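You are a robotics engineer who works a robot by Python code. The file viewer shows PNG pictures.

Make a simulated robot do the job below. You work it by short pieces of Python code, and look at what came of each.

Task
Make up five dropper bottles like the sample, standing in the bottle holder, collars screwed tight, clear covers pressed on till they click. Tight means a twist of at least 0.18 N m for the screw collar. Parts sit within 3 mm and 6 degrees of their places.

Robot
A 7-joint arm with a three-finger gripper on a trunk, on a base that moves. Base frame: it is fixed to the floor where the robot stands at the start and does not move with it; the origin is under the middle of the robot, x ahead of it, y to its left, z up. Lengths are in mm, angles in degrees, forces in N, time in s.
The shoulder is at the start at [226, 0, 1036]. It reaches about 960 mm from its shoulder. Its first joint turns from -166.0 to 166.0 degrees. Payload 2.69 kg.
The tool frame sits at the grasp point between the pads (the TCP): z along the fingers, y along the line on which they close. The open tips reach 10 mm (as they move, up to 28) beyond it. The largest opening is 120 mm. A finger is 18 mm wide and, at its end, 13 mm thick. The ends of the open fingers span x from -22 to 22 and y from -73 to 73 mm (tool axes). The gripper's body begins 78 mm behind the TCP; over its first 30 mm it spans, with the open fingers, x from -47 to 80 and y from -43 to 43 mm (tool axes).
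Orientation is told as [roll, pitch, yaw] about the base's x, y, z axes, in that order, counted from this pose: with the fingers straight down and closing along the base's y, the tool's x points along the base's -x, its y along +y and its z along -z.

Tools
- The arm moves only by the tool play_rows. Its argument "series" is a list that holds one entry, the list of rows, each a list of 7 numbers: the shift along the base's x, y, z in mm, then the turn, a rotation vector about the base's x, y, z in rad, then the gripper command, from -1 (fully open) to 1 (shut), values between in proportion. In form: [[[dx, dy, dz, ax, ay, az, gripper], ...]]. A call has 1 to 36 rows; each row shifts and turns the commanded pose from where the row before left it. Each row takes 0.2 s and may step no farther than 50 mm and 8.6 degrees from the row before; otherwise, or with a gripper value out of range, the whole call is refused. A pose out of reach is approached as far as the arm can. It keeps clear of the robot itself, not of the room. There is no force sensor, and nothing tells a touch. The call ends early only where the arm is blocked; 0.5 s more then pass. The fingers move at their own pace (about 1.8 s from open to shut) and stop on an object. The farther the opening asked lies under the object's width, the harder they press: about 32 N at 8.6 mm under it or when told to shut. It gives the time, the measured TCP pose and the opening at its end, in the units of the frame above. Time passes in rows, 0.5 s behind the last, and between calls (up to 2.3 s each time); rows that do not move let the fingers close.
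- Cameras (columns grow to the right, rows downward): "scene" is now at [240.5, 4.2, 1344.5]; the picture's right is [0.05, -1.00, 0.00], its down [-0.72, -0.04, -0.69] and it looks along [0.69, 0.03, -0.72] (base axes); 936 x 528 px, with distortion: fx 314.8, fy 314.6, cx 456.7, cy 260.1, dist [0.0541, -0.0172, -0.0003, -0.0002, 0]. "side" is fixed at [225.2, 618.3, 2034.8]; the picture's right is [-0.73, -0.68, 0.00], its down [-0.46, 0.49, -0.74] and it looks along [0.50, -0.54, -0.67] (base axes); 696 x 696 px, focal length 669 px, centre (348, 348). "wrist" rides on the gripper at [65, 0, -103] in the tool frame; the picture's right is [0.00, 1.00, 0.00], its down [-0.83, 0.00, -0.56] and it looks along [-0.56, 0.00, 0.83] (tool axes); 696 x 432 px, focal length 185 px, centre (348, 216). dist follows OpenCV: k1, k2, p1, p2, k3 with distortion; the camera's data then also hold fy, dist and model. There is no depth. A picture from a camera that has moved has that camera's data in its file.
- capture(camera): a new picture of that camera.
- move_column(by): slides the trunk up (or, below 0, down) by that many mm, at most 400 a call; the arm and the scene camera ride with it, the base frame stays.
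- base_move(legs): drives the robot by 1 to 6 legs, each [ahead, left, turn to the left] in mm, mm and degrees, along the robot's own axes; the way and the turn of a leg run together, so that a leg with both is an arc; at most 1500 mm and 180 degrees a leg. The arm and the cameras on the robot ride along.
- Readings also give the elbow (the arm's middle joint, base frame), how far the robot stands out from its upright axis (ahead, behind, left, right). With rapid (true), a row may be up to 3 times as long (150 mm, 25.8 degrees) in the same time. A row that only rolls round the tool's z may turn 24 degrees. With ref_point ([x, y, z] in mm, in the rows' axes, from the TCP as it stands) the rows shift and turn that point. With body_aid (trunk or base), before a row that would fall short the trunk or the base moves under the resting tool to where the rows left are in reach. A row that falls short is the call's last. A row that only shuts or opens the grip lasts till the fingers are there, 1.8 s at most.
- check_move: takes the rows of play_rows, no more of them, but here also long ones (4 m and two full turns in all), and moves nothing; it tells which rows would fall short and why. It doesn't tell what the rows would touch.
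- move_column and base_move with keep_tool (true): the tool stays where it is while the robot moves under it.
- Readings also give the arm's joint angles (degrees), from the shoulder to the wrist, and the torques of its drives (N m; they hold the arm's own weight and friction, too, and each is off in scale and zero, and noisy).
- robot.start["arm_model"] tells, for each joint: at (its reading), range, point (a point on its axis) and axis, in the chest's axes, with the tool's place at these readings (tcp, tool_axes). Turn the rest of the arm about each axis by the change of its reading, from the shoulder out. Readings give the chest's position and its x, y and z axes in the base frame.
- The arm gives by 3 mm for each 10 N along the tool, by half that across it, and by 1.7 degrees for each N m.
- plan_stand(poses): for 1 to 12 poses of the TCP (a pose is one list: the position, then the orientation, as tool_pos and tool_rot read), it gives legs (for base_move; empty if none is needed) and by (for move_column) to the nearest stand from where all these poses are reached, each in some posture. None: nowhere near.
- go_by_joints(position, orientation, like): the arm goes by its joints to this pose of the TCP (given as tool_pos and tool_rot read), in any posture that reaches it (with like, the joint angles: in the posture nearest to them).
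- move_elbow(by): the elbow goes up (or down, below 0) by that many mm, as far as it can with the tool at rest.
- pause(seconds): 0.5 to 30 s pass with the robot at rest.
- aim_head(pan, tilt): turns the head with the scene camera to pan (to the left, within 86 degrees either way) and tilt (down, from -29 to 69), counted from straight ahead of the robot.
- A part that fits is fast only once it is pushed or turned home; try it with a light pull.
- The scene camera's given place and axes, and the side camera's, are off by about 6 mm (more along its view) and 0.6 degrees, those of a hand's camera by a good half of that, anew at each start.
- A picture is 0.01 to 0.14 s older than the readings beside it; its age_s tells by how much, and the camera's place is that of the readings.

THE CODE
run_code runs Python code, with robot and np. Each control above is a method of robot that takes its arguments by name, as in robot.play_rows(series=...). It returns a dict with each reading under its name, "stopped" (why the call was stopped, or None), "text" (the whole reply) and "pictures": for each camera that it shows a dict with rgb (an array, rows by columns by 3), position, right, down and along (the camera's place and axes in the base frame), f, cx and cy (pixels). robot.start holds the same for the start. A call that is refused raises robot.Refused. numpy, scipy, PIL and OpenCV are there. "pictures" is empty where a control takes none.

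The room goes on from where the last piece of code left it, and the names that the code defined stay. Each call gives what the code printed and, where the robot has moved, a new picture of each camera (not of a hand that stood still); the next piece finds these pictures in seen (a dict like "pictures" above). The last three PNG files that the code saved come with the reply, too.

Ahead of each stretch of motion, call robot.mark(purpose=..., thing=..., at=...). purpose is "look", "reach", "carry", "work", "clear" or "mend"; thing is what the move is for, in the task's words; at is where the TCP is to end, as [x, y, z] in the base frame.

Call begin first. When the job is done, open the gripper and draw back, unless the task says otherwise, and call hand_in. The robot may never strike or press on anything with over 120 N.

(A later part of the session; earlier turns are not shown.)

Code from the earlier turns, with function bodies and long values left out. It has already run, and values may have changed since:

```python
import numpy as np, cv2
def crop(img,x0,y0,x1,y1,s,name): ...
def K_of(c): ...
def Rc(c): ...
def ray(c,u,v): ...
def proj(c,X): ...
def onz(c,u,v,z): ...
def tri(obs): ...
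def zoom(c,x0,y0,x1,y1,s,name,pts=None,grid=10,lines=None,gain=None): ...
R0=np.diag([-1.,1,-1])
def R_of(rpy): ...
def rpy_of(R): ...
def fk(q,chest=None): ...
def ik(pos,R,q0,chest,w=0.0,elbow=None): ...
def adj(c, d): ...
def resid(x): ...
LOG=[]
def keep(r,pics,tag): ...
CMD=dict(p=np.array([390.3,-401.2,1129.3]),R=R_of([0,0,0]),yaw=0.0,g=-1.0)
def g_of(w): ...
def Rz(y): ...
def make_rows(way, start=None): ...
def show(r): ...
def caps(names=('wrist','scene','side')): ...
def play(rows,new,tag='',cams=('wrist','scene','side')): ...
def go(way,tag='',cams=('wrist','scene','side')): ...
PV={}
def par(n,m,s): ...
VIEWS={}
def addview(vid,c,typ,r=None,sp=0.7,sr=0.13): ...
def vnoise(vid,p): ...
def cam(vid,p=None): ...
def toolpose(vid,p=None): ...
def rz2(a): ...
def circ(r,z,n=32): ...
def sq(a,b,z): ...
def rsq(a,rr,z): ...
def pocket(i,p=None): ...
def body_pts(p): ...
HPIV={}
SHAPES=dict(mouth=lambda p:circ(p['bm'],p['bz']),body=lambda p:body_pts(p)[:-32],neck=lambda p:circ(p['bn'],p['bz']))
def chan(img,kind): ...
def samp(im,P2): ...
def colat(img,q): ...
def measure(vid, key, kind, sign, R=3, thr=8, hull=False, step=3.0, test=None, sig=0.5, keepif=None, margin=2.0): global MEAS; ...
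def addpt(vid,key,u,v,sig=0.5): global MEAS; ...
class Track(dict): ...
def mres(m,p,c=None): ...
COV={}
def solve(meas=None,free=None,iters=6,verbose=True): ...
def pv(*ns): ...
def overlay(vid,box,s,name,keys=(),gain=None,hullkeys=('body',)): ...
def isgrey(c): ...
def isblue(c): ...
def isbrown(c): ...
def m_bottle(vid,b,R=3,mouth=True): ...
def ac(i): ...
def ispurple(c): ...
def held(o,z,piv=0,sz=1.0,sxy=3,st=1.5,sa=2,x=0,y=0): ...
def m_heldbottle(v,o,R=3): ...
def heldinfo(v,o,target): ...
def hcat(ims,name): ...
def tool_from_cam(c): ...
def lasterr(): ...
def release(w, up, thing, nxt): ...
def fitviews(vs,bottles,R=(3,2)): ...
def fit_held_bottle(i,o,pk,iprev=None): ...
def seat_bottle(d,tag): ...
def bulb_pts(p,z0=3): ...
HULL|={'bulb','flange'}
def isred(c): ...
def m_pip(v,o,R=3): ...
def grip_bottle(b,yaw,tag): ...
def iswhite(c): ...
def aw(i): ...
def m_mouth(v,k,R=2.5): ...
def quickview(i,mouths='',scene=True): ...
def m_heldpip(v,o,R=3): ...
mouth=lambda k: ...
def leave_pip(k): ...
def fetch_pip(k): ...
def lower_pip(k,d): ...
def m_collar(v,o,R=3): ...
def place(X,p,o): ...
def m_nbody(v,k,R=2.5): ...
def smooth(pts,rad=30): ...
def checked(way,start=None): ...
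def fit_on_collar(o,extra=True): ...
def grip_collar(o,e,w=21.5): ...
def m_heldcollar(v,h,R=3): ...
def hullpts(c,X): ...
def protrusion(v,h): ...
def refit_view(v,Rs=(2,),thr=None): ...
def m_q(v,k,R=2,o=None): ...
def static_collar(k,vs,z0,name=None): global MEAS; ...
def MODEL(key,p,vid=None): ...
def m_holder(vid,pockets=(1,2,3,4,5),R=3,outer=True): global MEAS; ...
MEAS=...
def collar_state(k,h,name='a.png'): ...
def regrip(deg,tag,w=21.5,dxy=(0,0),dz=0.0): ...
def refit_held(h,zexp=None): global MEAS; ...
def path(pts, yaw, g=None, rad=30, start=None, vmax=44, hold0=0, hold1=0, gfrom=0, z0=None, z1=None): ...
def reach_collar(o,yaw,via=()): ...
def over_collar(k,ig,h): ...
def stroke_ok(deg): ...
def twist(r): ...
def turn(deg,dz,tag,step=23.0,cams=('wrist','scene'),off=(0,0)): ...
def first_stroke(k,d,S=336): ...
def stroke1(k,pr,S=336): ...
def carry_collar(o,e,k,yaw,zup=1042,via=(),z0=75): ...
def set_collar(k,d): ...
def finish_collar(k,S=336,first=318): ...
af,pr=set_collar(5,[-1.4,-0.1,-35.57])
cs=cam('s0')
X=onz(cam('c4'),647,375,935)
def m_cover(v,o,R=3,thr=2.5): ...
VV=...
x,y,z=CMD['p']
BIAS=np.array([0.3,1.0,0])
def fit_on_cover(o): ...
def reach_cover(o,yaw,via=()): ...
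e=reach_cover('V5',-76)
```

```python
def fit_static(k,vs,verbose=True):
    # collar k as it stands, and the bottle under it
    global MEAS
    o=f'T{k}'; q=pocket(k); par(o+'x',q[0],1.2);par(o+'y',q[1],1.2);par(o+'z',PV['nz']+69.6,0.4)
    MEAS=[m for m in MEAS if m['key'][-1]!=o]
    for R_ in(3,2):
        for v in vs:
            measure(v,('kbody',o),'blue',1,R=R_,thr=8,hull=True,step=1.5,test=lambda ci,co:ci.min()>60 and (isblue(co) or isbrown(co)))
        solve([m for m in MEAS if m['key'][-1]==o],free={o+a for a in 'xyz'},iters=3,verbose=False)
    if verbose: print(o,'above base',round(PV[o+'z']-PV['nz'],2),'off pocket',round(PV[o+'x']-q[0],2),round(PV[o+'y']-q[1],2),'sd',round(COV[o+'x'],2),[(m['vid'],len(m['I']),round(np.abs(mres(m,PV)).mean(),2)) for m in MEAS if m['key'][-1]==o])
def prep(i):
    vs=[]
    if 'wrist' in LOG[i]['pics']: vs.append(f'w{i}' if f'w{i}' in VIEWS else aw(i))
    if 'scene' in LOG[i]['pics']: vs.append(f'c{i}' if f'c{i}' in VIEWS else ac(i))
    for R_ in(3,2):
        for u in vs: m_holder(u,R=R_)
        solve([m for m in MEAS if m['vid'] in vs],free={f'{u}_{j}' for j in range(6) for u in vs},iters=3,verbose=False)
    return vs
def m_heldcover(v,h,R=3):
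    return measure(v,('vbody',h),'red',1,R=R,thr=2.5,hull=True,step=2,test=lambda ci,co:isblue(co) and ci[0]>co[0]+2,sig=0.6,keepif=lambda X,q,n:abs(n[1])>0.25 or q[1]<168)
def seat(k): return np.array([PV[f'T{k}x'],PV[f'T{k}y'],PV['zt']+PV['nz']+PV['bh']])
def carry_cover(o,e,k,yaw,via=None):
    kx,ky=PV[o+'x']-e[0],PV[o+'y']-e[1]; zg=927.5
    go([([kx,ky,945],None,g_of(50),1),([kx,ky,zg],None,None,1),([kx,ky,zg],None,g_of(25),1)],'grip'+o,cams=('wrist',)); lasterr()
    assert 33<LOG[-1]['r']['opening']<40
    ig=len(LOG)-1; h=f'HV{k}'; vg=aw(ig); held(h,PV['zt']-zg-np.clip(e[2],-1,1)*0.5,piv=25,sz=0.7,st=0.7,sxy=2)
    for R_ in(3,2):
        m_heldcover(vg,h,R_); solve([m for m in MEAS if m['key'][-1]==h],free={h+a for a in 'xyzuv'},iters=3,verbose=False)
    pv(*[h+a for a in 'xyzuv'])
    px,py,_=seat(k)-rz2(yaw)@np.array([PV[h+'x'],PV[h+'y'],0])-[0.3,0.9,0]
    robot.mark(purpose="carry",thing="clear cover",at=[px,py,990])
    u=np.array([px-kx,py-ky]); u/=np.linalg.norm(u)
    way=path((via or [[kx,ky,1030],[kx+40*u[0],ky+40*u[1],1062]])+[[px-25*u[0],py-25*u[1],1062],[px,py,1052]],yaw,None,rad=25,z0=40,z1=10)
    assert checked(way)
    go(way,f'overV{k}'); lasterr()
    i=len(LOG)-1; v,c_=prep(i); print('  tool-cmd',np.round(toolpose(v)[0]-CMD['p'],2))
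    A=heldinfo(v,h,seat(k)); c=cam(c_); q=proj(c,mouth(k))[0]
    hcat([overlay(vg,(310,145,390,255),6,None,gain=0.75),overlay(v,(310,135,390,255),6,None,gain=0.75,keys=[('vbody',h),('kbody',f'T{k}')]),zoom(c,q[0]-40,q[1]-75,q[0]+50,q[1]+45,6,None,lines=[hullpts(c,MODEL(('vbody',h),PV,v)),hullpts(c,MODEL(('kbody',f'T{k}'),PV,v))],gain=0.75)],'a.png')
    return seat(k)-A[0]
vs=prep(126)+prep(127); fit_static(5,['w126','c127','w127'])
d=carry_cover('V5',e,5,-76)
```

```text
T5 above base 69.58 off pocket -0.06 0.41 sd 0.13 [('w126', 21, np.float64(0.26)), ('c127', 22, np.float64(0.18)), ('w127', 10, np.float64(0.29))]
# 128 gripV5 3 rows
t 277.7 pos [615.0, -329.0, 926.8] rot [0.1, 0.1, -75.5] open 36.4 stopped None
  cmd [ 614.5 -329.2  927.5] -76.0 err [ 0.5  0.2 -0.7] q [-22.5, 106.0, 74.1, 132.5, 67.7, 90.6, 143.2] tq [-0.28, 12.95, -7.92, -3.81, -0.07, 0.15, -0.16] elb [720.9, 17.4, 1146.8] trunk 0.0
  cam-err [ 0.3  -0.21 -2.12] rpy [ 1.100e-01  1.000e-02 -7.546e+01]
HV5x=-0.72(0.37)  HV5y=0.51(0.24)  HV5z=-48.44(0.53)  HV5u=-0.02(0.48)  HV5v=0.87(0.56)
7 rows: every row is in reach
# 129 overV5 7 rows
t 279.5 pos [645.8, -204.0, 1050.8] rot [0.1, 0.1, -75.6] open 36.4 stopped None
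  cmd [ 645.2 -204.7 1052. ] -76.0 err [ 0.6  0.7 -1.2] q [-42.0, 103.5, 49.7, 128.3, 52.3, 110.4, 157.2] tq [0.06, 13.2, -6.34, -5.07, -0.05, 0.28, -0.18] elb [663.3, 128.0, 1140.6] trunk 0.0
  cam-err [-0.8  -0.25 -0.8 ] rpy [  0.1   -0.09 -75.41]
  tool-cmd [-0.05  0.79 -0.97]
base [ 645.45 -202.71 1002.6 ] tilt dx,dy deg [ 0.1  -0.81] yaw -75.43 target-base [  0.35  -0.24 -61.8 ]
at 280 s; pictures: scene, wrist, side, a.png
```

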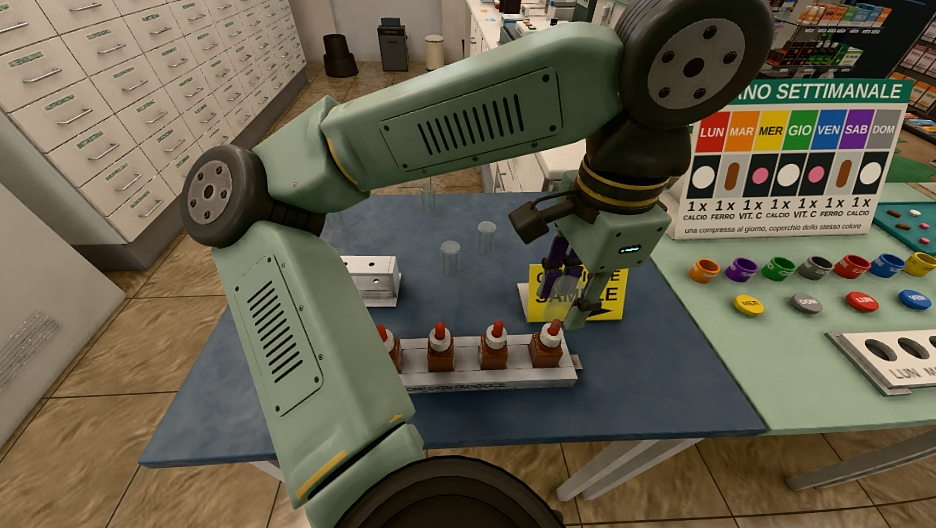

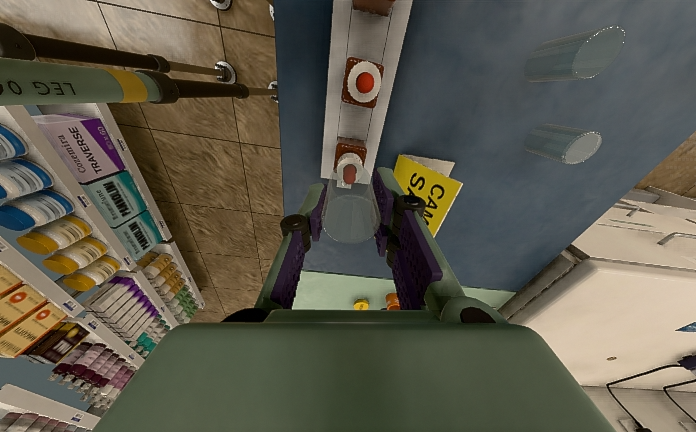

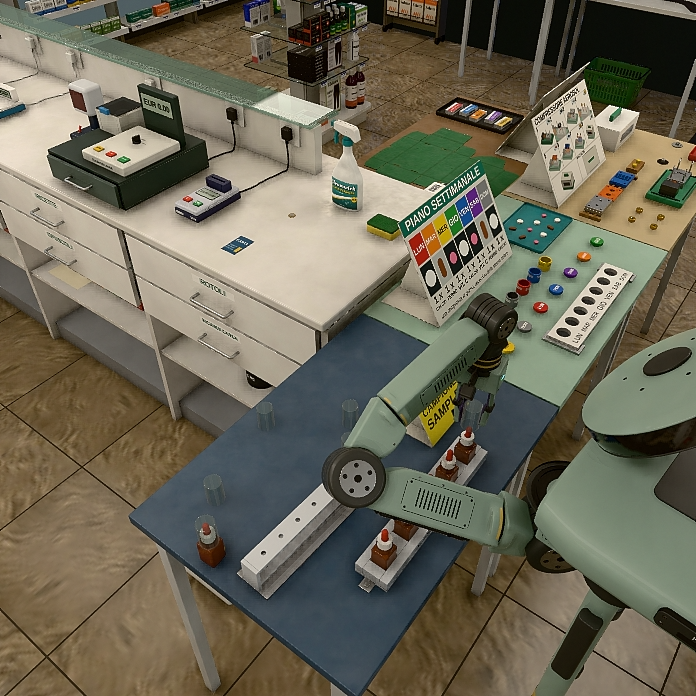

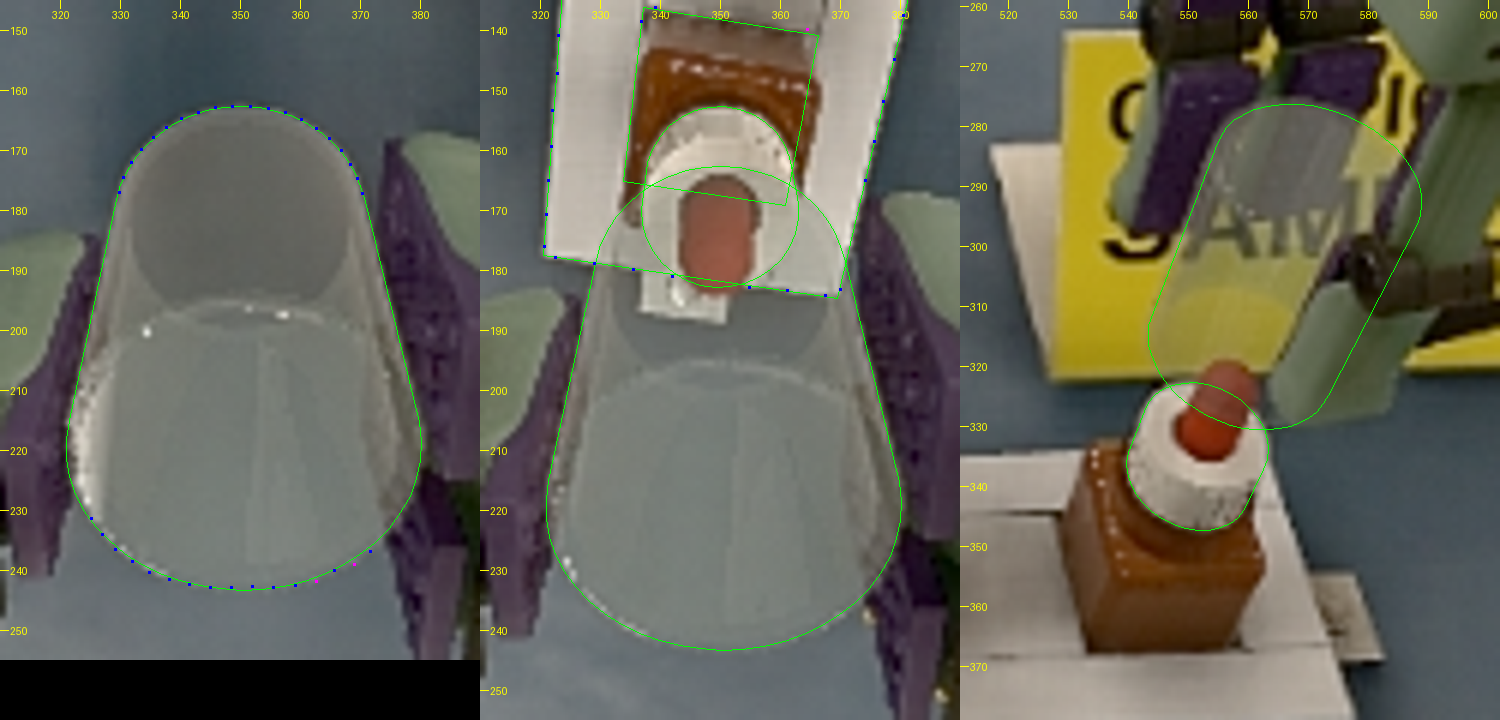

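```python
def cover_state(k,name='a.png',show_=True):
    i=len(LOG)-1; vs=prep(i); v=vs[0]; h=f'HV{k}'
    # slip of the cover in the hand, from its top edge
    h2=h+f'_{i}'
    for a in 'xyzuva': par(h2+a,PV[h+a],{'z':5,'x':0.01,'y':0.01}.get(a,0.01))
    HPIV[h2]=25; out=None
    for R_ in(3,2):
        n=measure(v,('vbody',h2),'red',1,R=R_,thr=2,hull=True,step=1.5,test=lambda ci,co:isblue(co),sig=0.6,keepif=lambda X,q,n:n[1]>0.5)
        if n>3: solve([m for m in MEAS if m['key'][-1]==h2],free={h2+'z'},iters=3,verbose=False); out=round(PV[h2+'z']-PV[h+'z'],2)
    # the collar as seen through the cover, in the hand's frame
    h3=f'HT{k}_{i}'; tp,tR=toolpose(v); loc=(tR@R0).T@(MODEL(('axis',f'T{k}'),PV,v)[0]-tp)
    held(h3,loc[2],piv=0,sz=3,sxy=1.5,st=0.01,x=loc[0],y=loc[1])
    for R_ in(3,2):
        measure(v,('kbody',h3),'blue',1,R=R_,thr=5,hull=True,step=1.5,test=lambda ci,co:co[0]>co[2]+8 and ci[2]>co[2]+15)
        measure(v,('bulb',h3+'b'),'rg',1,R=R_,thr=5,hull=True,step=1.5) if False else None
        ms=[m for m in MEAS if m['key'][-1]==h3]
        if ms: solve(ms,free={h3+a for a in 'xyz'},iters=3,verbose=False)
    A=MODEL(('axis',h),PV,v)[0]; e=toolpose(v)[0]-CMD['p']
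    print('  tool-cmd',np.round(e,2),'| cover above seat (no slip)',round(A[2]-seat(k)[2],2),'xy off',np.round(A[:2]-seat(k)[:2],2),'| slip up',out,'| collar in hand',np.round([PV[h3+a]-PV[h+a] for a in 'xyz'],2))
    if show_:
        ims=[overlay(v,(310,145,390,255),7,None,gain=0.8,keys=[('vbody',h)])]
        if len(vs)>1: c=cam(vs[1]); q=proj(c,mouth(k))[0]; ims.append(zoom(c,q[0]-35,q[1]-45,q[0]+45,q[1]+45,8,None,gain=0.75))
        hcat(ims,name)
    return A-seat(k),e,out
x,y,z=CMD['p']+[0.3,-0.2,0]; za=z+d[2]+13
robot.mark(purpose="carry",thing="clear cover",at=[x,y,za-13])
go([([x,y,z-12],None,None,1),([x,y,za+10],None,None,1),([x,y,za],None,None,1)],'nearV5',cams=('wrist',)); lasterr()
o_,e,sl=cover_state(5,'b.png')
dd=np.clip(-o_[:2],-1.2,1.2)*0.9
go([([x+dd[0],y+dd[1],za-1.5],None,None,1),([x+dd[0],y+dd[1],za-o_[2]+2],None,None,2)],'onV5'); lasterr()
o_,e,sl=cover_state(5)
```

```text
# 130 nearV5 3 rows
t 280.7 pos [646.5, -205.3, 1002.6] rot [0.1, 0.1, -75.6] open 36.4 stopped None
  cmd [ 645.5 -204.9 1003.2] -76.0 err [ 1.  -0.4 -0.6] q [-45.2, 102.5, 56.5, 134.0, 57.0, 103.8, 158.9] tq [-0.47, 11.91, -7.31, -4.87, -0.07, 0.27, -0.1] elb [656.6, 141.7, 1131.4] trunk 0.0
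  cam-err [-0.26  0.17 -0.37] rpy [ 1.200e-01 -3.000e-02 -7.539e+01]
  tool-cmd [ 0.93  0.34 -0.74] | cover above seat (no slip) 13.22 xy off [ 0.94 -0.39] | slip up 0.44 | collar in hand [-0.55 -0.62 -2.23]
# 131 onV5 3 rows
t 281.5 pos [645.5, -202.9, 991.3] rot [0.0, 0.1, -75.5] open 36.4 stopped None
  cmd [ 644.6 -204.5  992. ] -76.0 err [ 0.9  1.6 -0.7] q [-45.5, 101.5, 57.6, 135.3, 58.2, 103.2, 158.6] tq [-0.6, 12.17, -7.32, -4.59, -0.04, 0.03, -0.16] elb [657.2, 144.4, 1129.0] trunk 0.0
  cam-err [-0.39 -0.02 -0.15] rpy [-4.000e-02  6.000e-02 -7.545e+01]
  tool-cmd [ 1.06  0.99 -0.61] | cover above seat (no slip) 2.14 xy off [0.07 0.67] | slip up 0.42 | collar in hand [0.57 0.17 7.89]
at 282 s; pictures: scene, wrist, side, b.png, a.png
```

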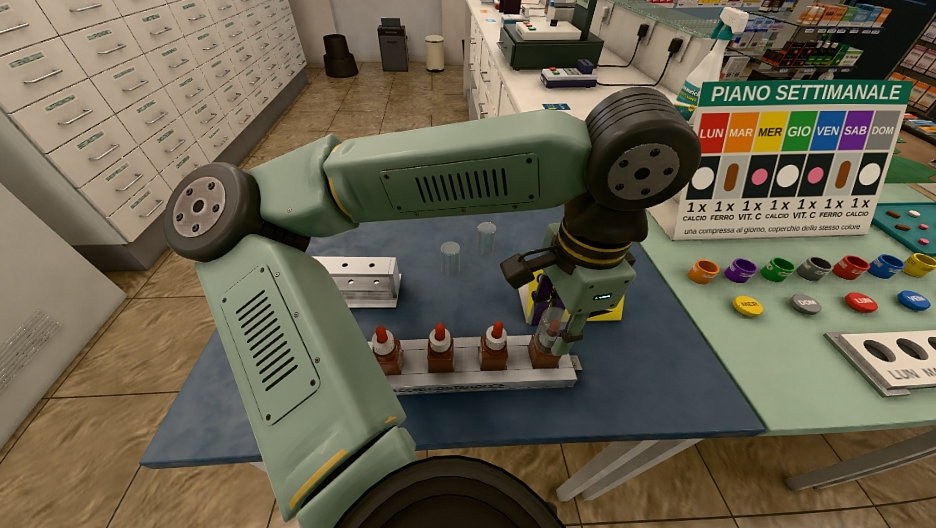

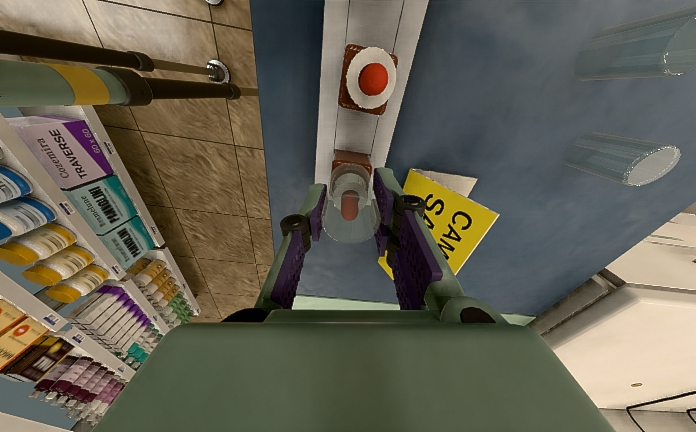

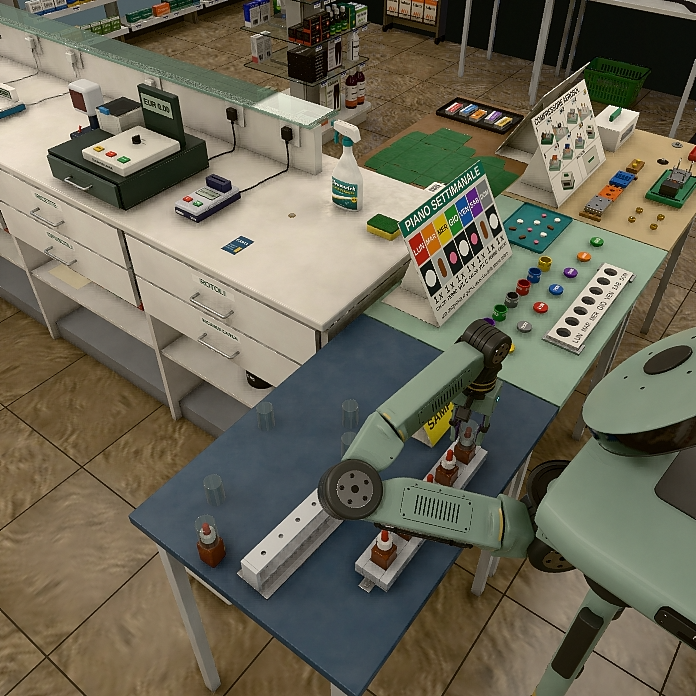

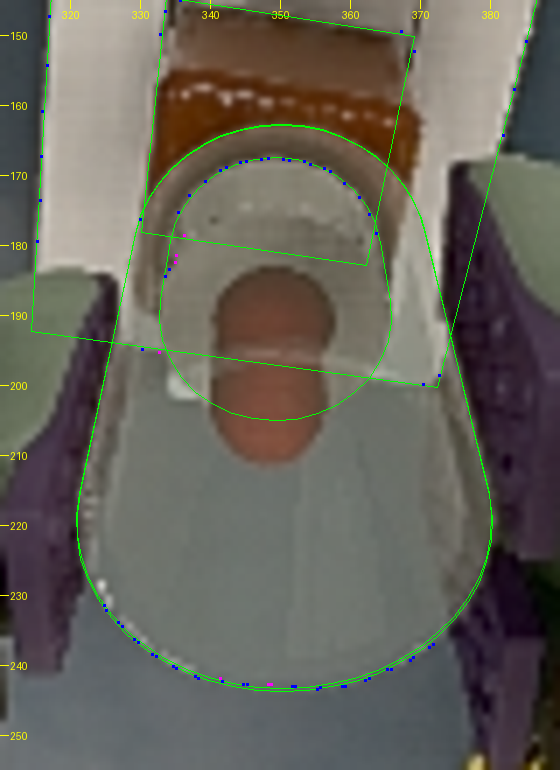

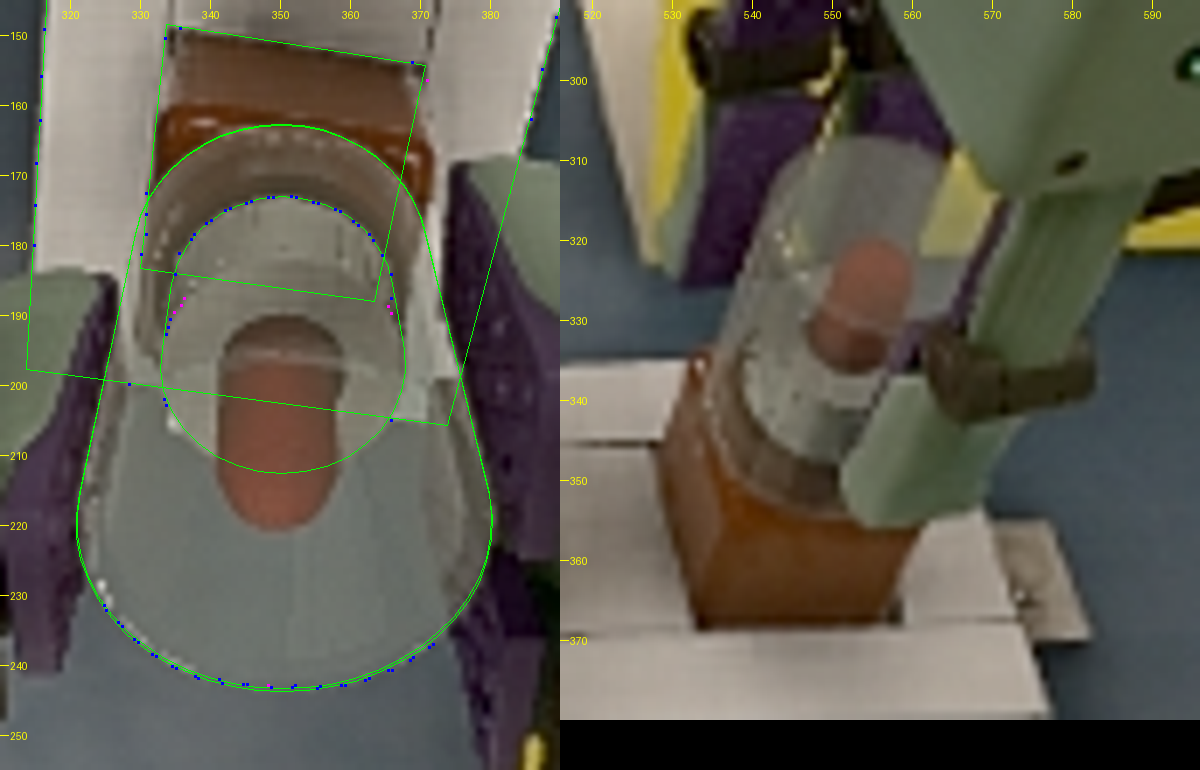

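```python
x,y,z=CMD['p']; z0=z
robot.mark(purpose="work",thing="clear cover",at=[x,y,z-3])
for dz in(4.5,8.5,12):
    go([([x,y,z0-dz],None,None,1)],'pressV5',cams=('wrist','scene')); lasterr()
    o_,e,sl=cover_state(5)
    if sl is not None and sl>2: break
hcat([zoom(LOG[i]['pics']['wrist'],325,152,375,225,7,None,gain=0.8) for i in range(131,len(LOG))],'b.png')
```

```text
# 132 pressV5 1 rows
t 282.0 pos [645.6, -204.3, 989.4] rot [0.2, 0.1, -75.5] open 36.4 stopped None
  cmd [ 644.6 -204.5  987.5] -76.0 err [1.  0.2 1.9] q [-45.3, 101.4, 58.0, 135.5, 58.7, 102.9, 158.5] tq [0.13, 12.17, -6.16, -3.96, -0.14, -0.02, -0.16] elb [653.0, 143.6, 1127.8] trunk 0.0
  cam-err [ 1.5  -0.7   2.77] rpy [ 9.000e-02  5.000e-02 -7.548e+01]
  tool-cmd [1.15 0.09 1.76] | cover above seat (no slip) 0.0 xy off [ 0.25 -0.23] | slip up 0.43 | collar in hand [-0.42  0.04 11.98]
# 133 pressV5 1 rows
t 282.4 pos [645.5, -203.9, 989.3] rot [0.1, -0.1, -75.5] open 36.4 stopped None
  cmd [ 644.6 -204.5  983.5] -76.0 err [0.9 0.6 5.8] q [-45.5, 101.2, 58.0, 135.6, 58.8, 102.9, 158.6] tq [-0.68, 10.65, -2.82, -1.15, -0.18, 0.35, -0.15] elb [658.3, 146.2, 1125.7] trunk 0.0
  cam-err [1.19 1.22 4.05] rpy [  0.11  -0.2  -75.36]
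  tool-cmd [1.08 0.78 5.24] | cover above seat (no slip) -0.52 xy off [0.25 0.27] | slip up 0.44 | collar in hand [ 0.   -0.04 10.93]
# 134 pressV5 1 rows
t 282.8 pos [645.1, -204.2, 989.3] rot [0.4, -0.1, -75.4] open 36.4 stopped None
  cmd [ 644.6 -204.5  980. ] -76.0 err [0.5 0.3 9.3] q [-45.4, 101.3, 58.1, 135.7, 58.9, 102.9, 158.4] tq [0.01, 9.77, -0.73, 0.31, -0.69, 0.05, -0.13] elb [657.9, 144.2, 1127.5] trunk 0.0
  cam-err [-0.09  1.17  9.87] rpy [  0.4   -0.12 -75.4 ]
  tool-cmd [0.47 0.94 9.16] | cover above seat (no slip) -0.1 xy off [-0.13  0.53] | slip up 0.43 | collar in hand [ 0.21  0.   10.38]
at 283 s; pictures: scene, wrist, side, a.png, b.png
```

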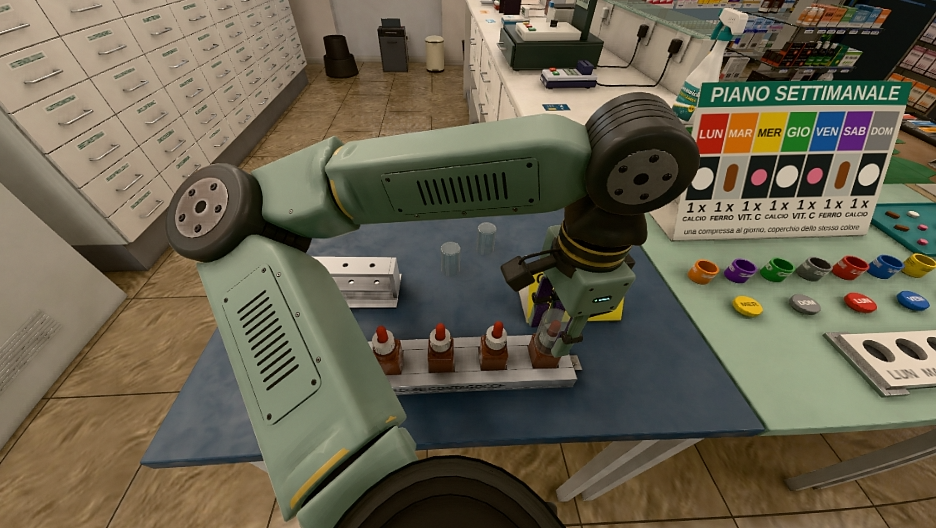

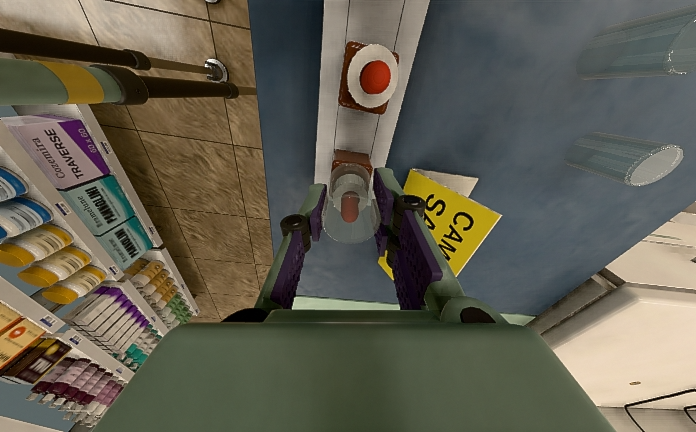

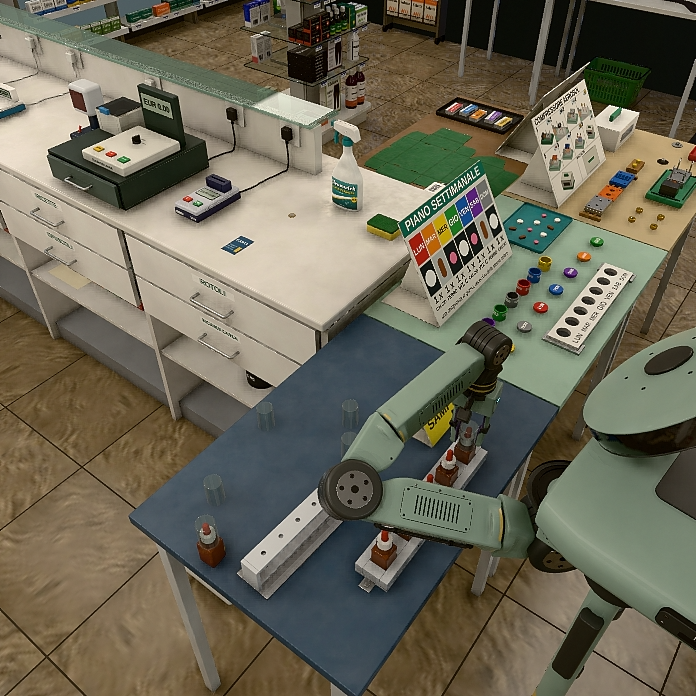

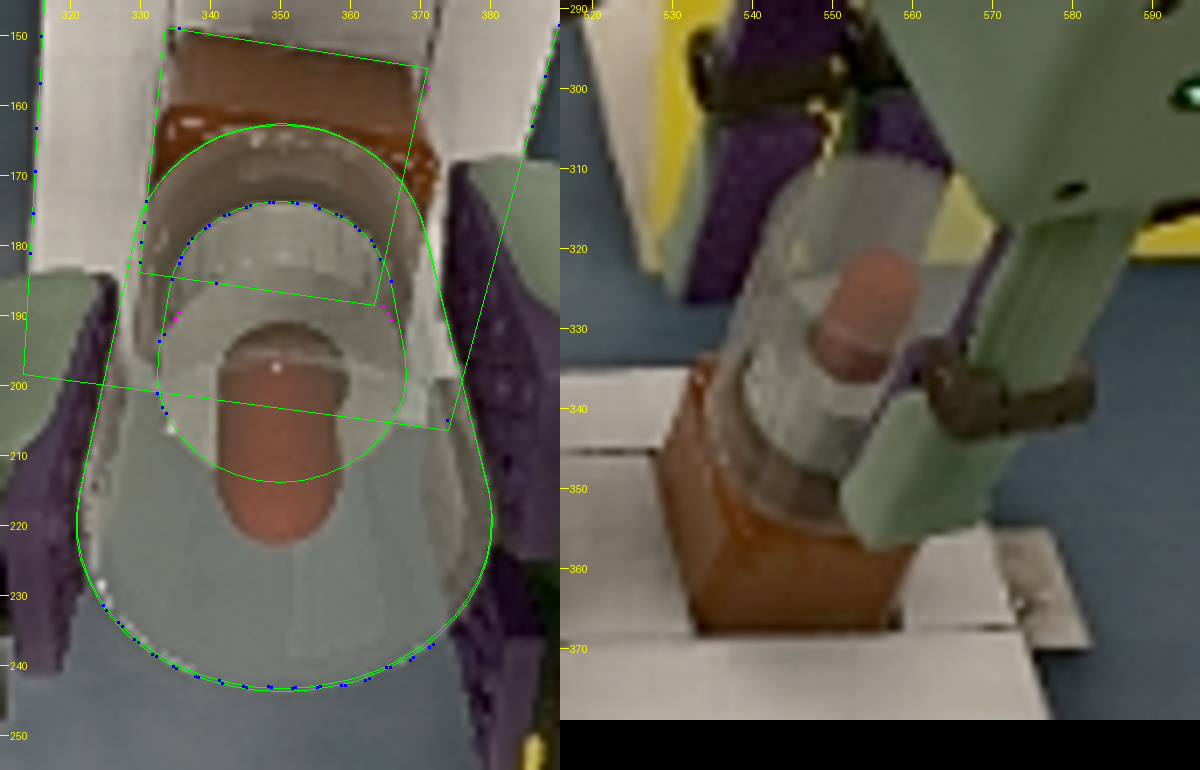

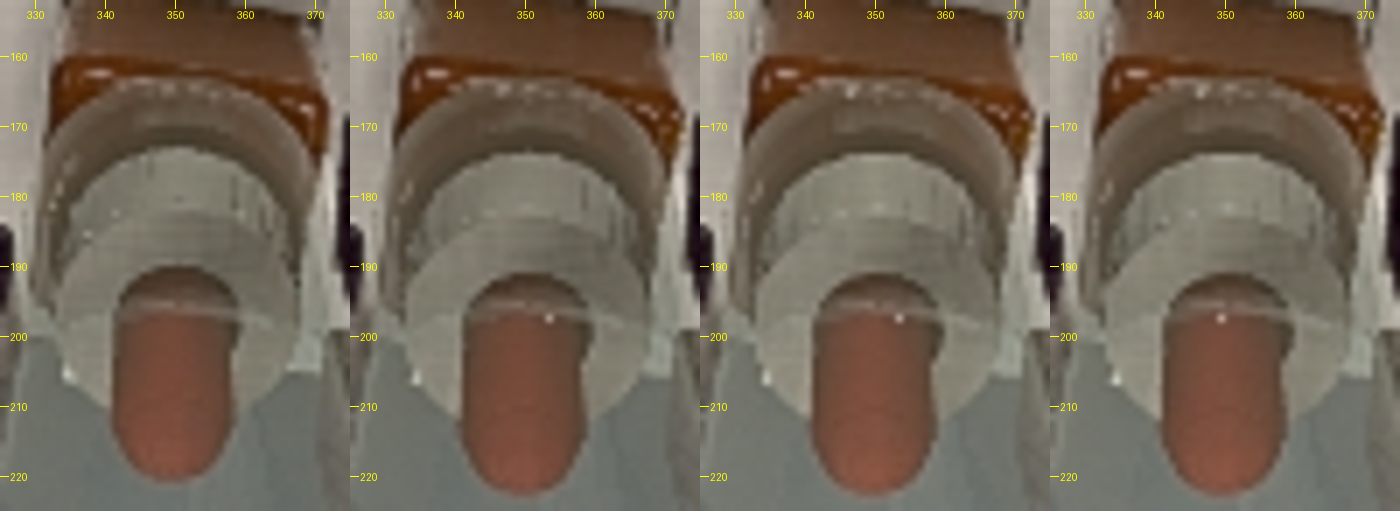

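```python
go([([x,y,989.5],None,None,1),([x,y,995],None,None,1)],'pullV5',cams=('wrist','scene')); lasterr()
o_,e,sl=cover_state(5)
hcat([zoom(LOG[i]['pics']['wrist'],325,145,375,230,7,None,gain=0.8) for i in (131,134,135)],'b.png')
```

```text
# 135 pullV5 2 rows
t 283.7 pos [644.9, -204.4, 996.1] rot [0.0, 0.0, -75.4] open 36.4 stopped None
  cmd [ 644.6 -204.5  995. ] -76.0 err [0.3 0.1 1.1] q [-45.2, 101.7, 57.0, 135.0, 57.7, 103.5, 158.3] tq [-0.1, 12.29, -7.11, -4.33, -0.3, 0.26, -0.1] elb [658.8, 144.2, 1131.0] trunk 0.0
  cam-err [-1.45 -1.37  1.18] rpy [ 8.000e-02 -7.000e-02 -7.539e+01]
  tool-cmd [ 0.34 -1.49  0.63] | cover above seat (no slip) 6.4 xy off [-0.52 -1.92] | slip up 0.46 | collar in hand [0.7  0.11 8.83]
at 284 s; pictures: scene, wrist, side, a.png, b.png
```

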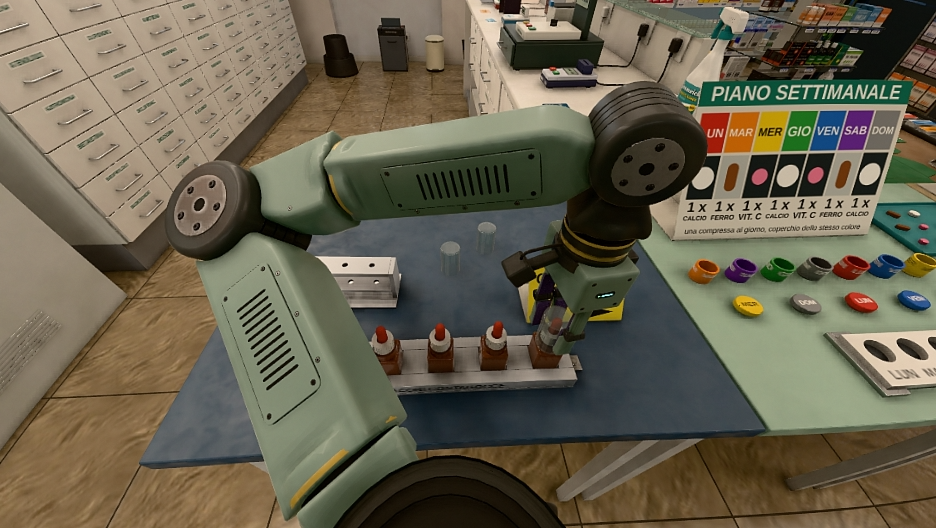

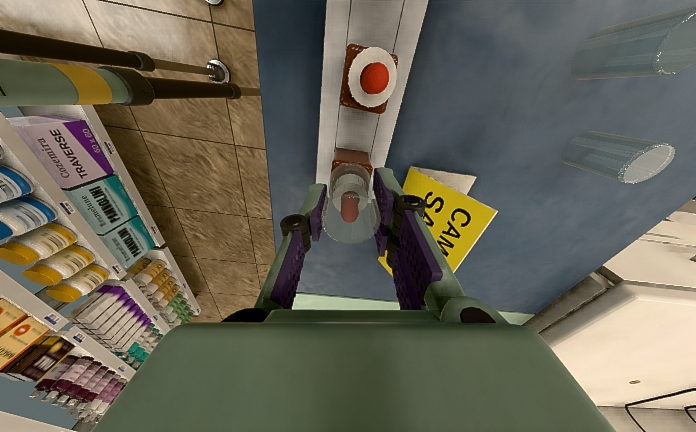

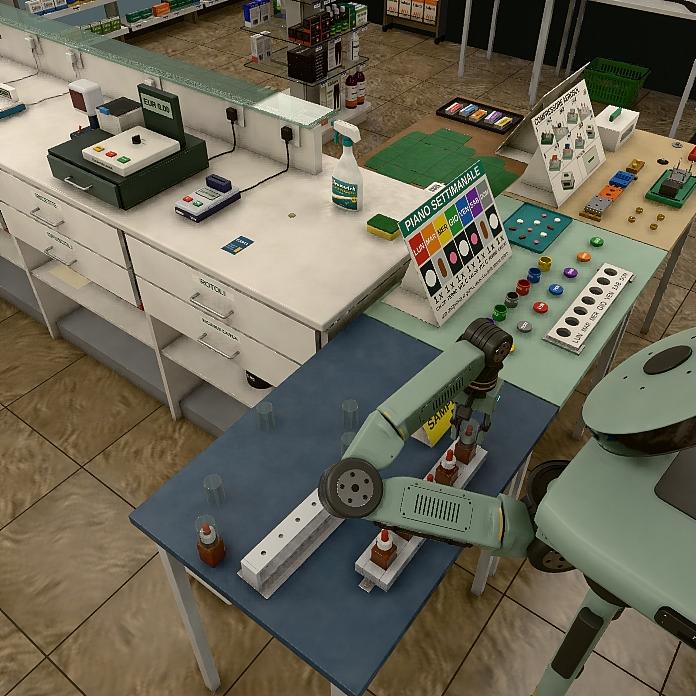

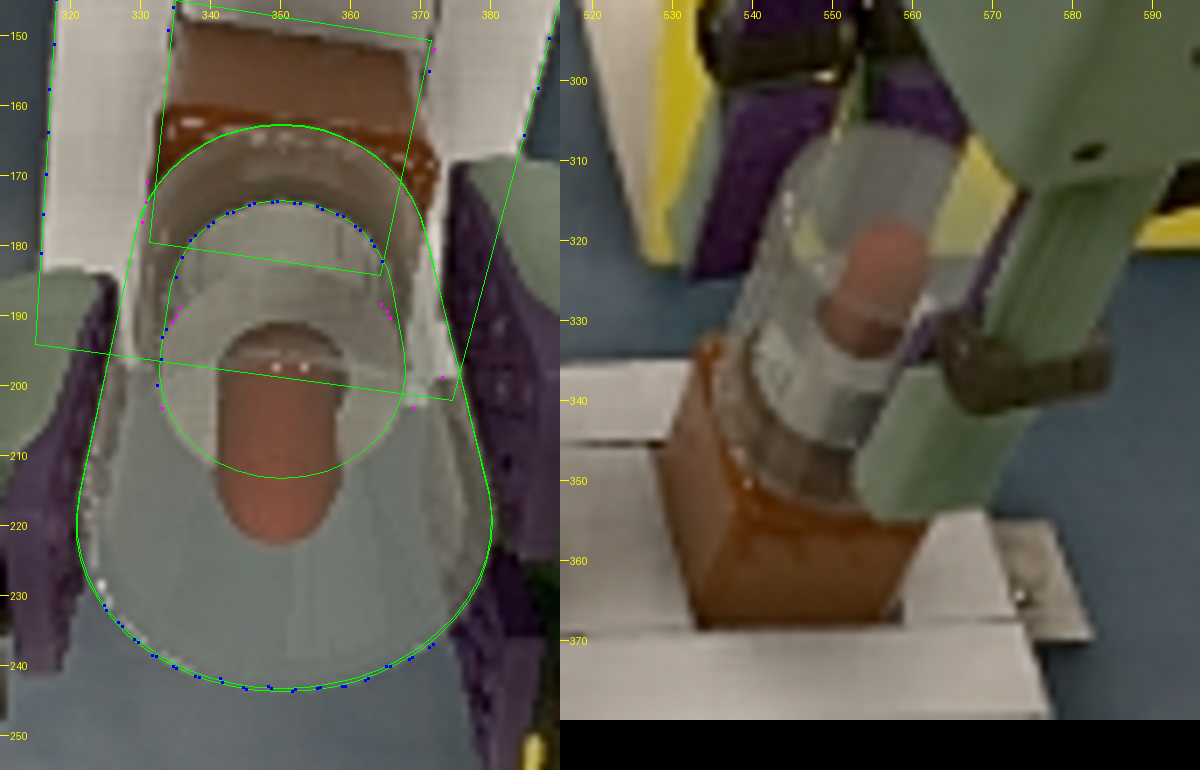

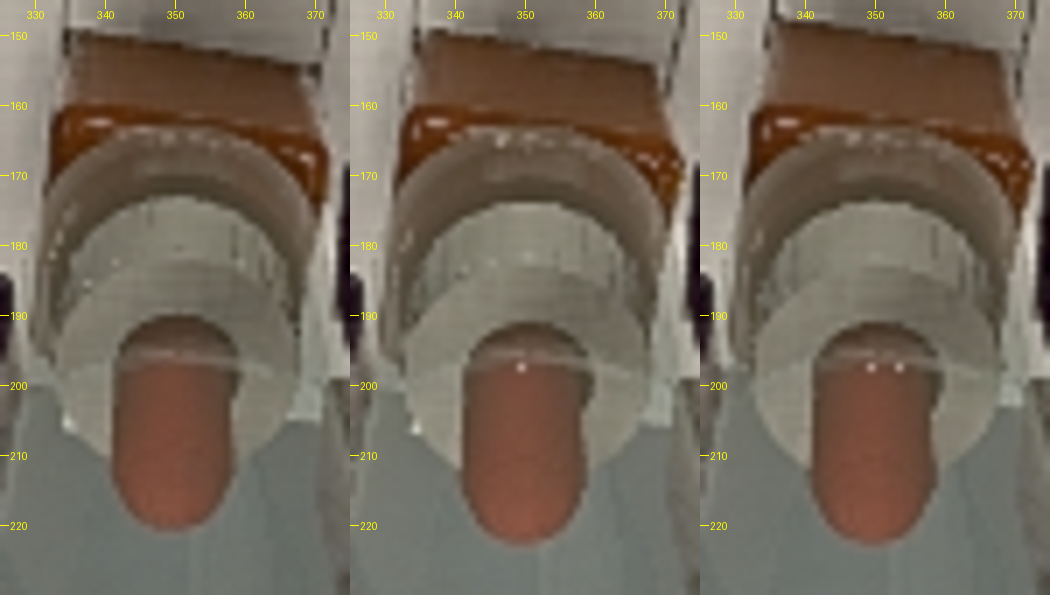

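```python
def leave_cover(k,zs):
    x,y,z=CMD['p']
    robot.mark(purpose="clear",thing="clear cover",at=[x,y,1036])
    go([([x,y,zs],None,None,1),([x,y,zs],None,None,1),([x,y,zs],None,g_of(54),1),([x,y,zs+20],None,None,1),([x,y,1036],None,None,1)],f'relV{k}'); lasterr()
    return len(LOG)-1
irel=leave_cover(5,988.8)
e=reach_cover('V4',60,via=[])
prep(irel); prep(irel+1); fit_static(4,['w126','w129',f'w{irel}',f'c{irel}',f'c{irel+1}'])
```

```text
# 136 relV5 5 rows
t 285.5 pos [645.1, -204.6, 1036.9] rot [0.0, 0.0, -75.4] open 53.3 stopped None
  cmd [ 644.6 -204.5 1036. ] -76.0 err [ 0.5 -0.1  0.9] q [-44.7, 105.1, 52.3, 130.4, 52.9, 106.3, 159.2] tq [0.35, 12.17, -6.46, -4.81, -0.03, 0.16, -0.26] elb [653.1, 137.2, 1151.6] trunk 0.0
  cam-err [-1.24  0.73 -0.93] rpy [ 2.300e-01  2.000e-02 -7.548e+01]
18 rows: every row is in reach
# 137 aboveV4 18 rows
t 289.6 pos [898.6, -121.4, 969.0] rot [0.0, 0.2, 60.8] open 55.6 stopped None
  cmd [ 899.3 -123.   970. ] 60.0 err [-0.7  1.6 -1. ] q [-46.4, 110.7, 83.9, 95.3, 68.6, 93.8, 68.5] tq [-0.03, 17.72, -9.59, -2.9, 0.02, 0.05, -0.16] elb [647.9, 133.5, 1168.5] trunk 0.0
  cam-err [ 0.92  1.78 -1.62] rpy [6.000e-02 2.000e-02 6.086e+01]
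  tool-cmd [-0.06  1.34 -1.33] [56]
T4 above base 70.07 off pocket -0.14 -0.04 sd 0.07 [('w126', 54, np.float64(0.17)), ('w129', 48, np.float64(0.14)), ('w136', 47, np.float64(0.17)), ('c136', 25, np.float64(0.15)), ('c137', 27, np.float64(0.11))]
at 290 s; pictures: scene, wrist, side, a.png
```

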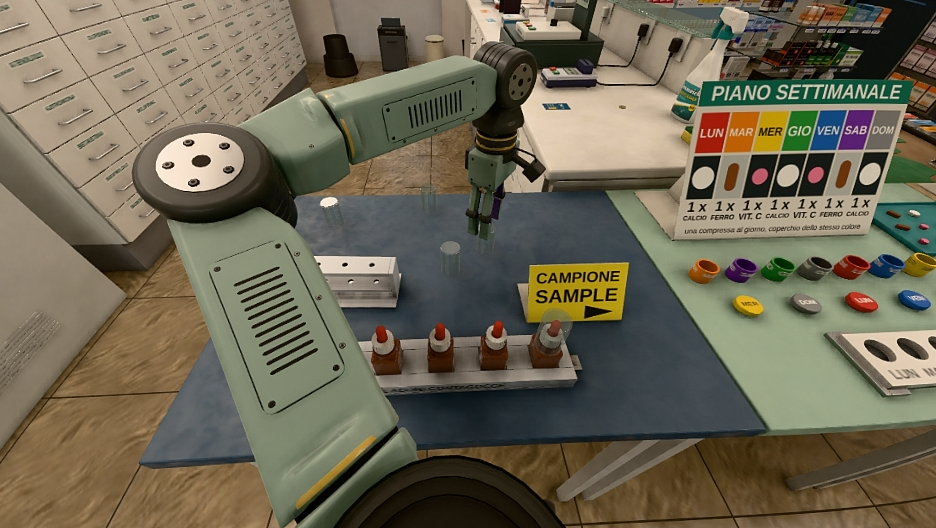

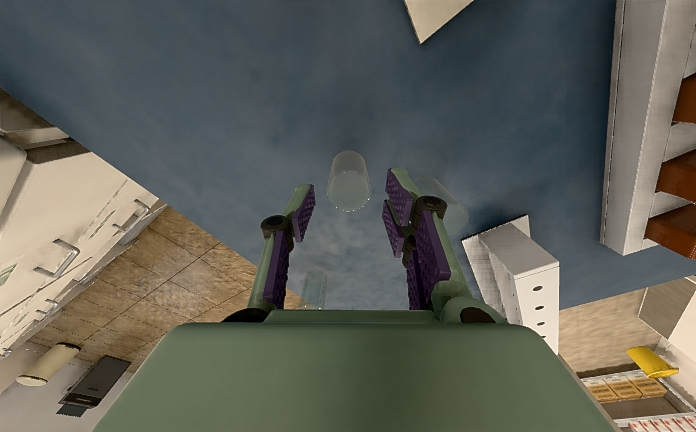

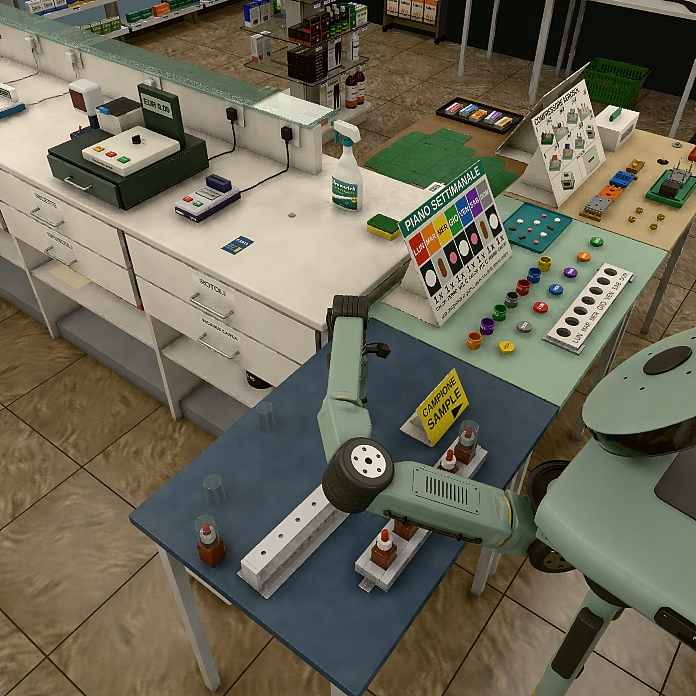

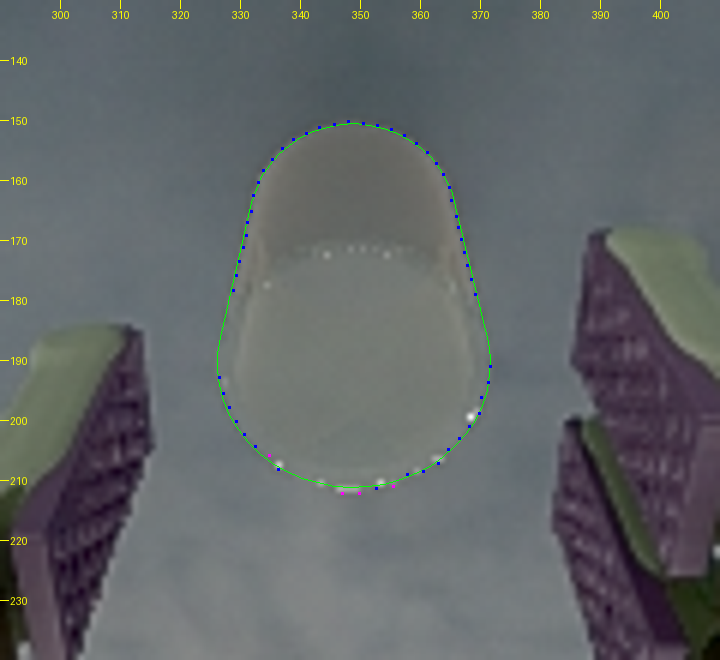

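```python
print(CMD, e, len(LOG))
from PIL import Image
for c in seen: 
    Image.fromarray(seen[c]['rgb']).save(f'cur_{c}.png')
```

```text
{'p': array([ 899.3147579, -122.9874099,  970.       ]), 'R': array([[-0.5      , -0.8660254,  0.       ],
       [-0.8660254,  0.5      ,  0.       ],
       [ 0.       ,  0.       , -1.       ]]), 'yaw': np.float64(60.0), 'g': 0.06976744186046513} [-0.06194401  1.34203236 -1.3330413 ] 138
at 290 s; pictures: cur_scene.png, cur_wrist.png, cur_side.png
```

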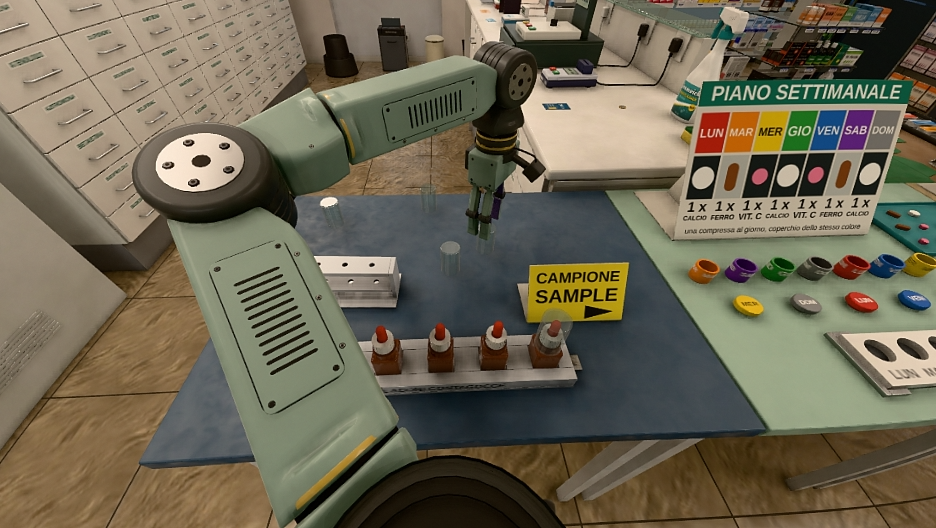

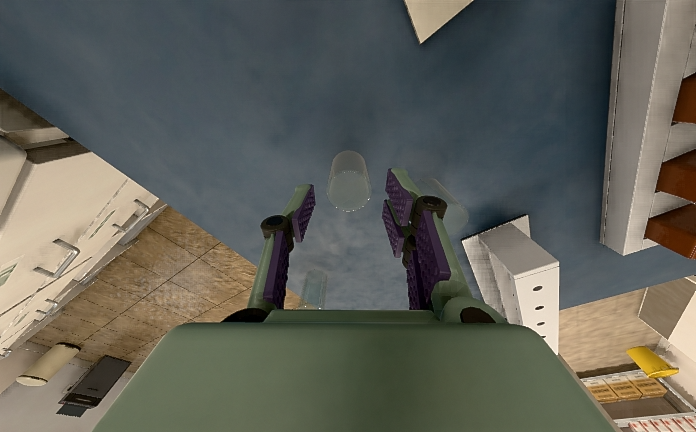

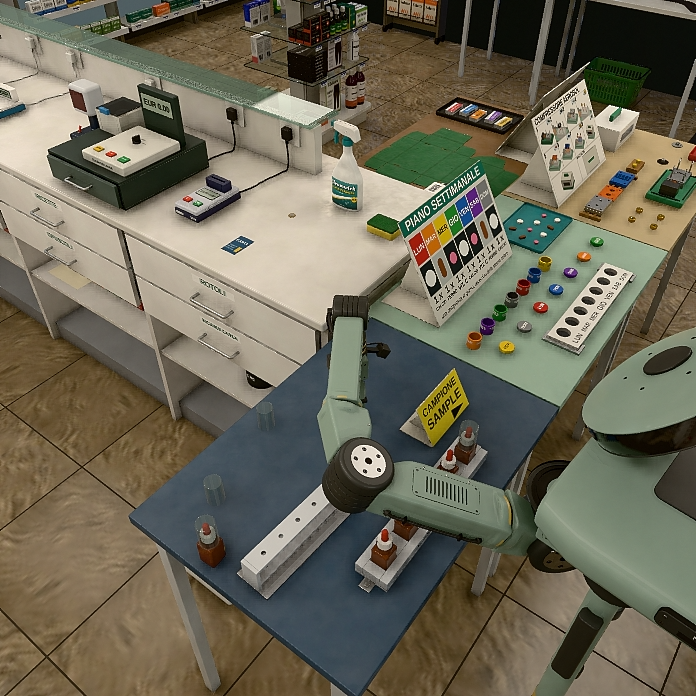

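```python
d=carry_cover('V4',e,4,96); print(d)
```

```text
# 138 gripV4 3 rows
t 291.2 pos [901.2, -120.8, 925.4] rot [0.0, 0.2, 60.8] open 36.7 stopped None
  cmd [ 899.7 -123.3  927.5] 60.0 err [ 1.5  2.5 -2.1] q [-46.3, 107.7, 87.1, 97.5, 71.9, 90.5, 67.6] tq [-0.02, 17.67, -10.02, -2.72, -0.11, 0.16, -0.2] elb [655.6, 140.3, 1149.2] trunk 0.0
  cam-err [ 2.9   1.66 -2.45] rpy [1.20e-01 5.00e-02 6.09e+01]
HV4x=-1.13(0.37)  HV4y=0.47(0.22)  HV4z=-47.95(0.53)  HV4u=0.11(0.46)  HV4v=0.97(0.56)
10 rows: every row is in reach
# 139 overV4 10 rows
t 293.7 pos [636.5, -128.1, 1051.1] rot [-0.2, -0.2, 96.5] open 36.7 stopped None
  cmd [ 637.7 -128.6 1052. ] 96.0 err [-1.2  0.5 -0.9] q [-69.7, 114.3, 49.2, 132.6, 44.6, 99.4, 7.7] tq [-0.14, 10.09, -5.95, -6.23, -0.07, 0.03, -0.17] elb [525.0, 206.5, 1205.1] trunk 0.0
  cam-err [-0.62  0.5  -1.3 ] rpy [-0.17 -0.17 96.49]
  tool-cmd [-0.21  1.05 -1.39]
base [ 637.33 -128.95 1002.65] tilt dx,dy deg [-0.16  0.77] yaw 96.52 target-base [  0.36   0.1  -61.85]
[  0.36270056   0.10472232 -61.85202939]
at 294 s; pictures: scene, wrist, side, a.png
```

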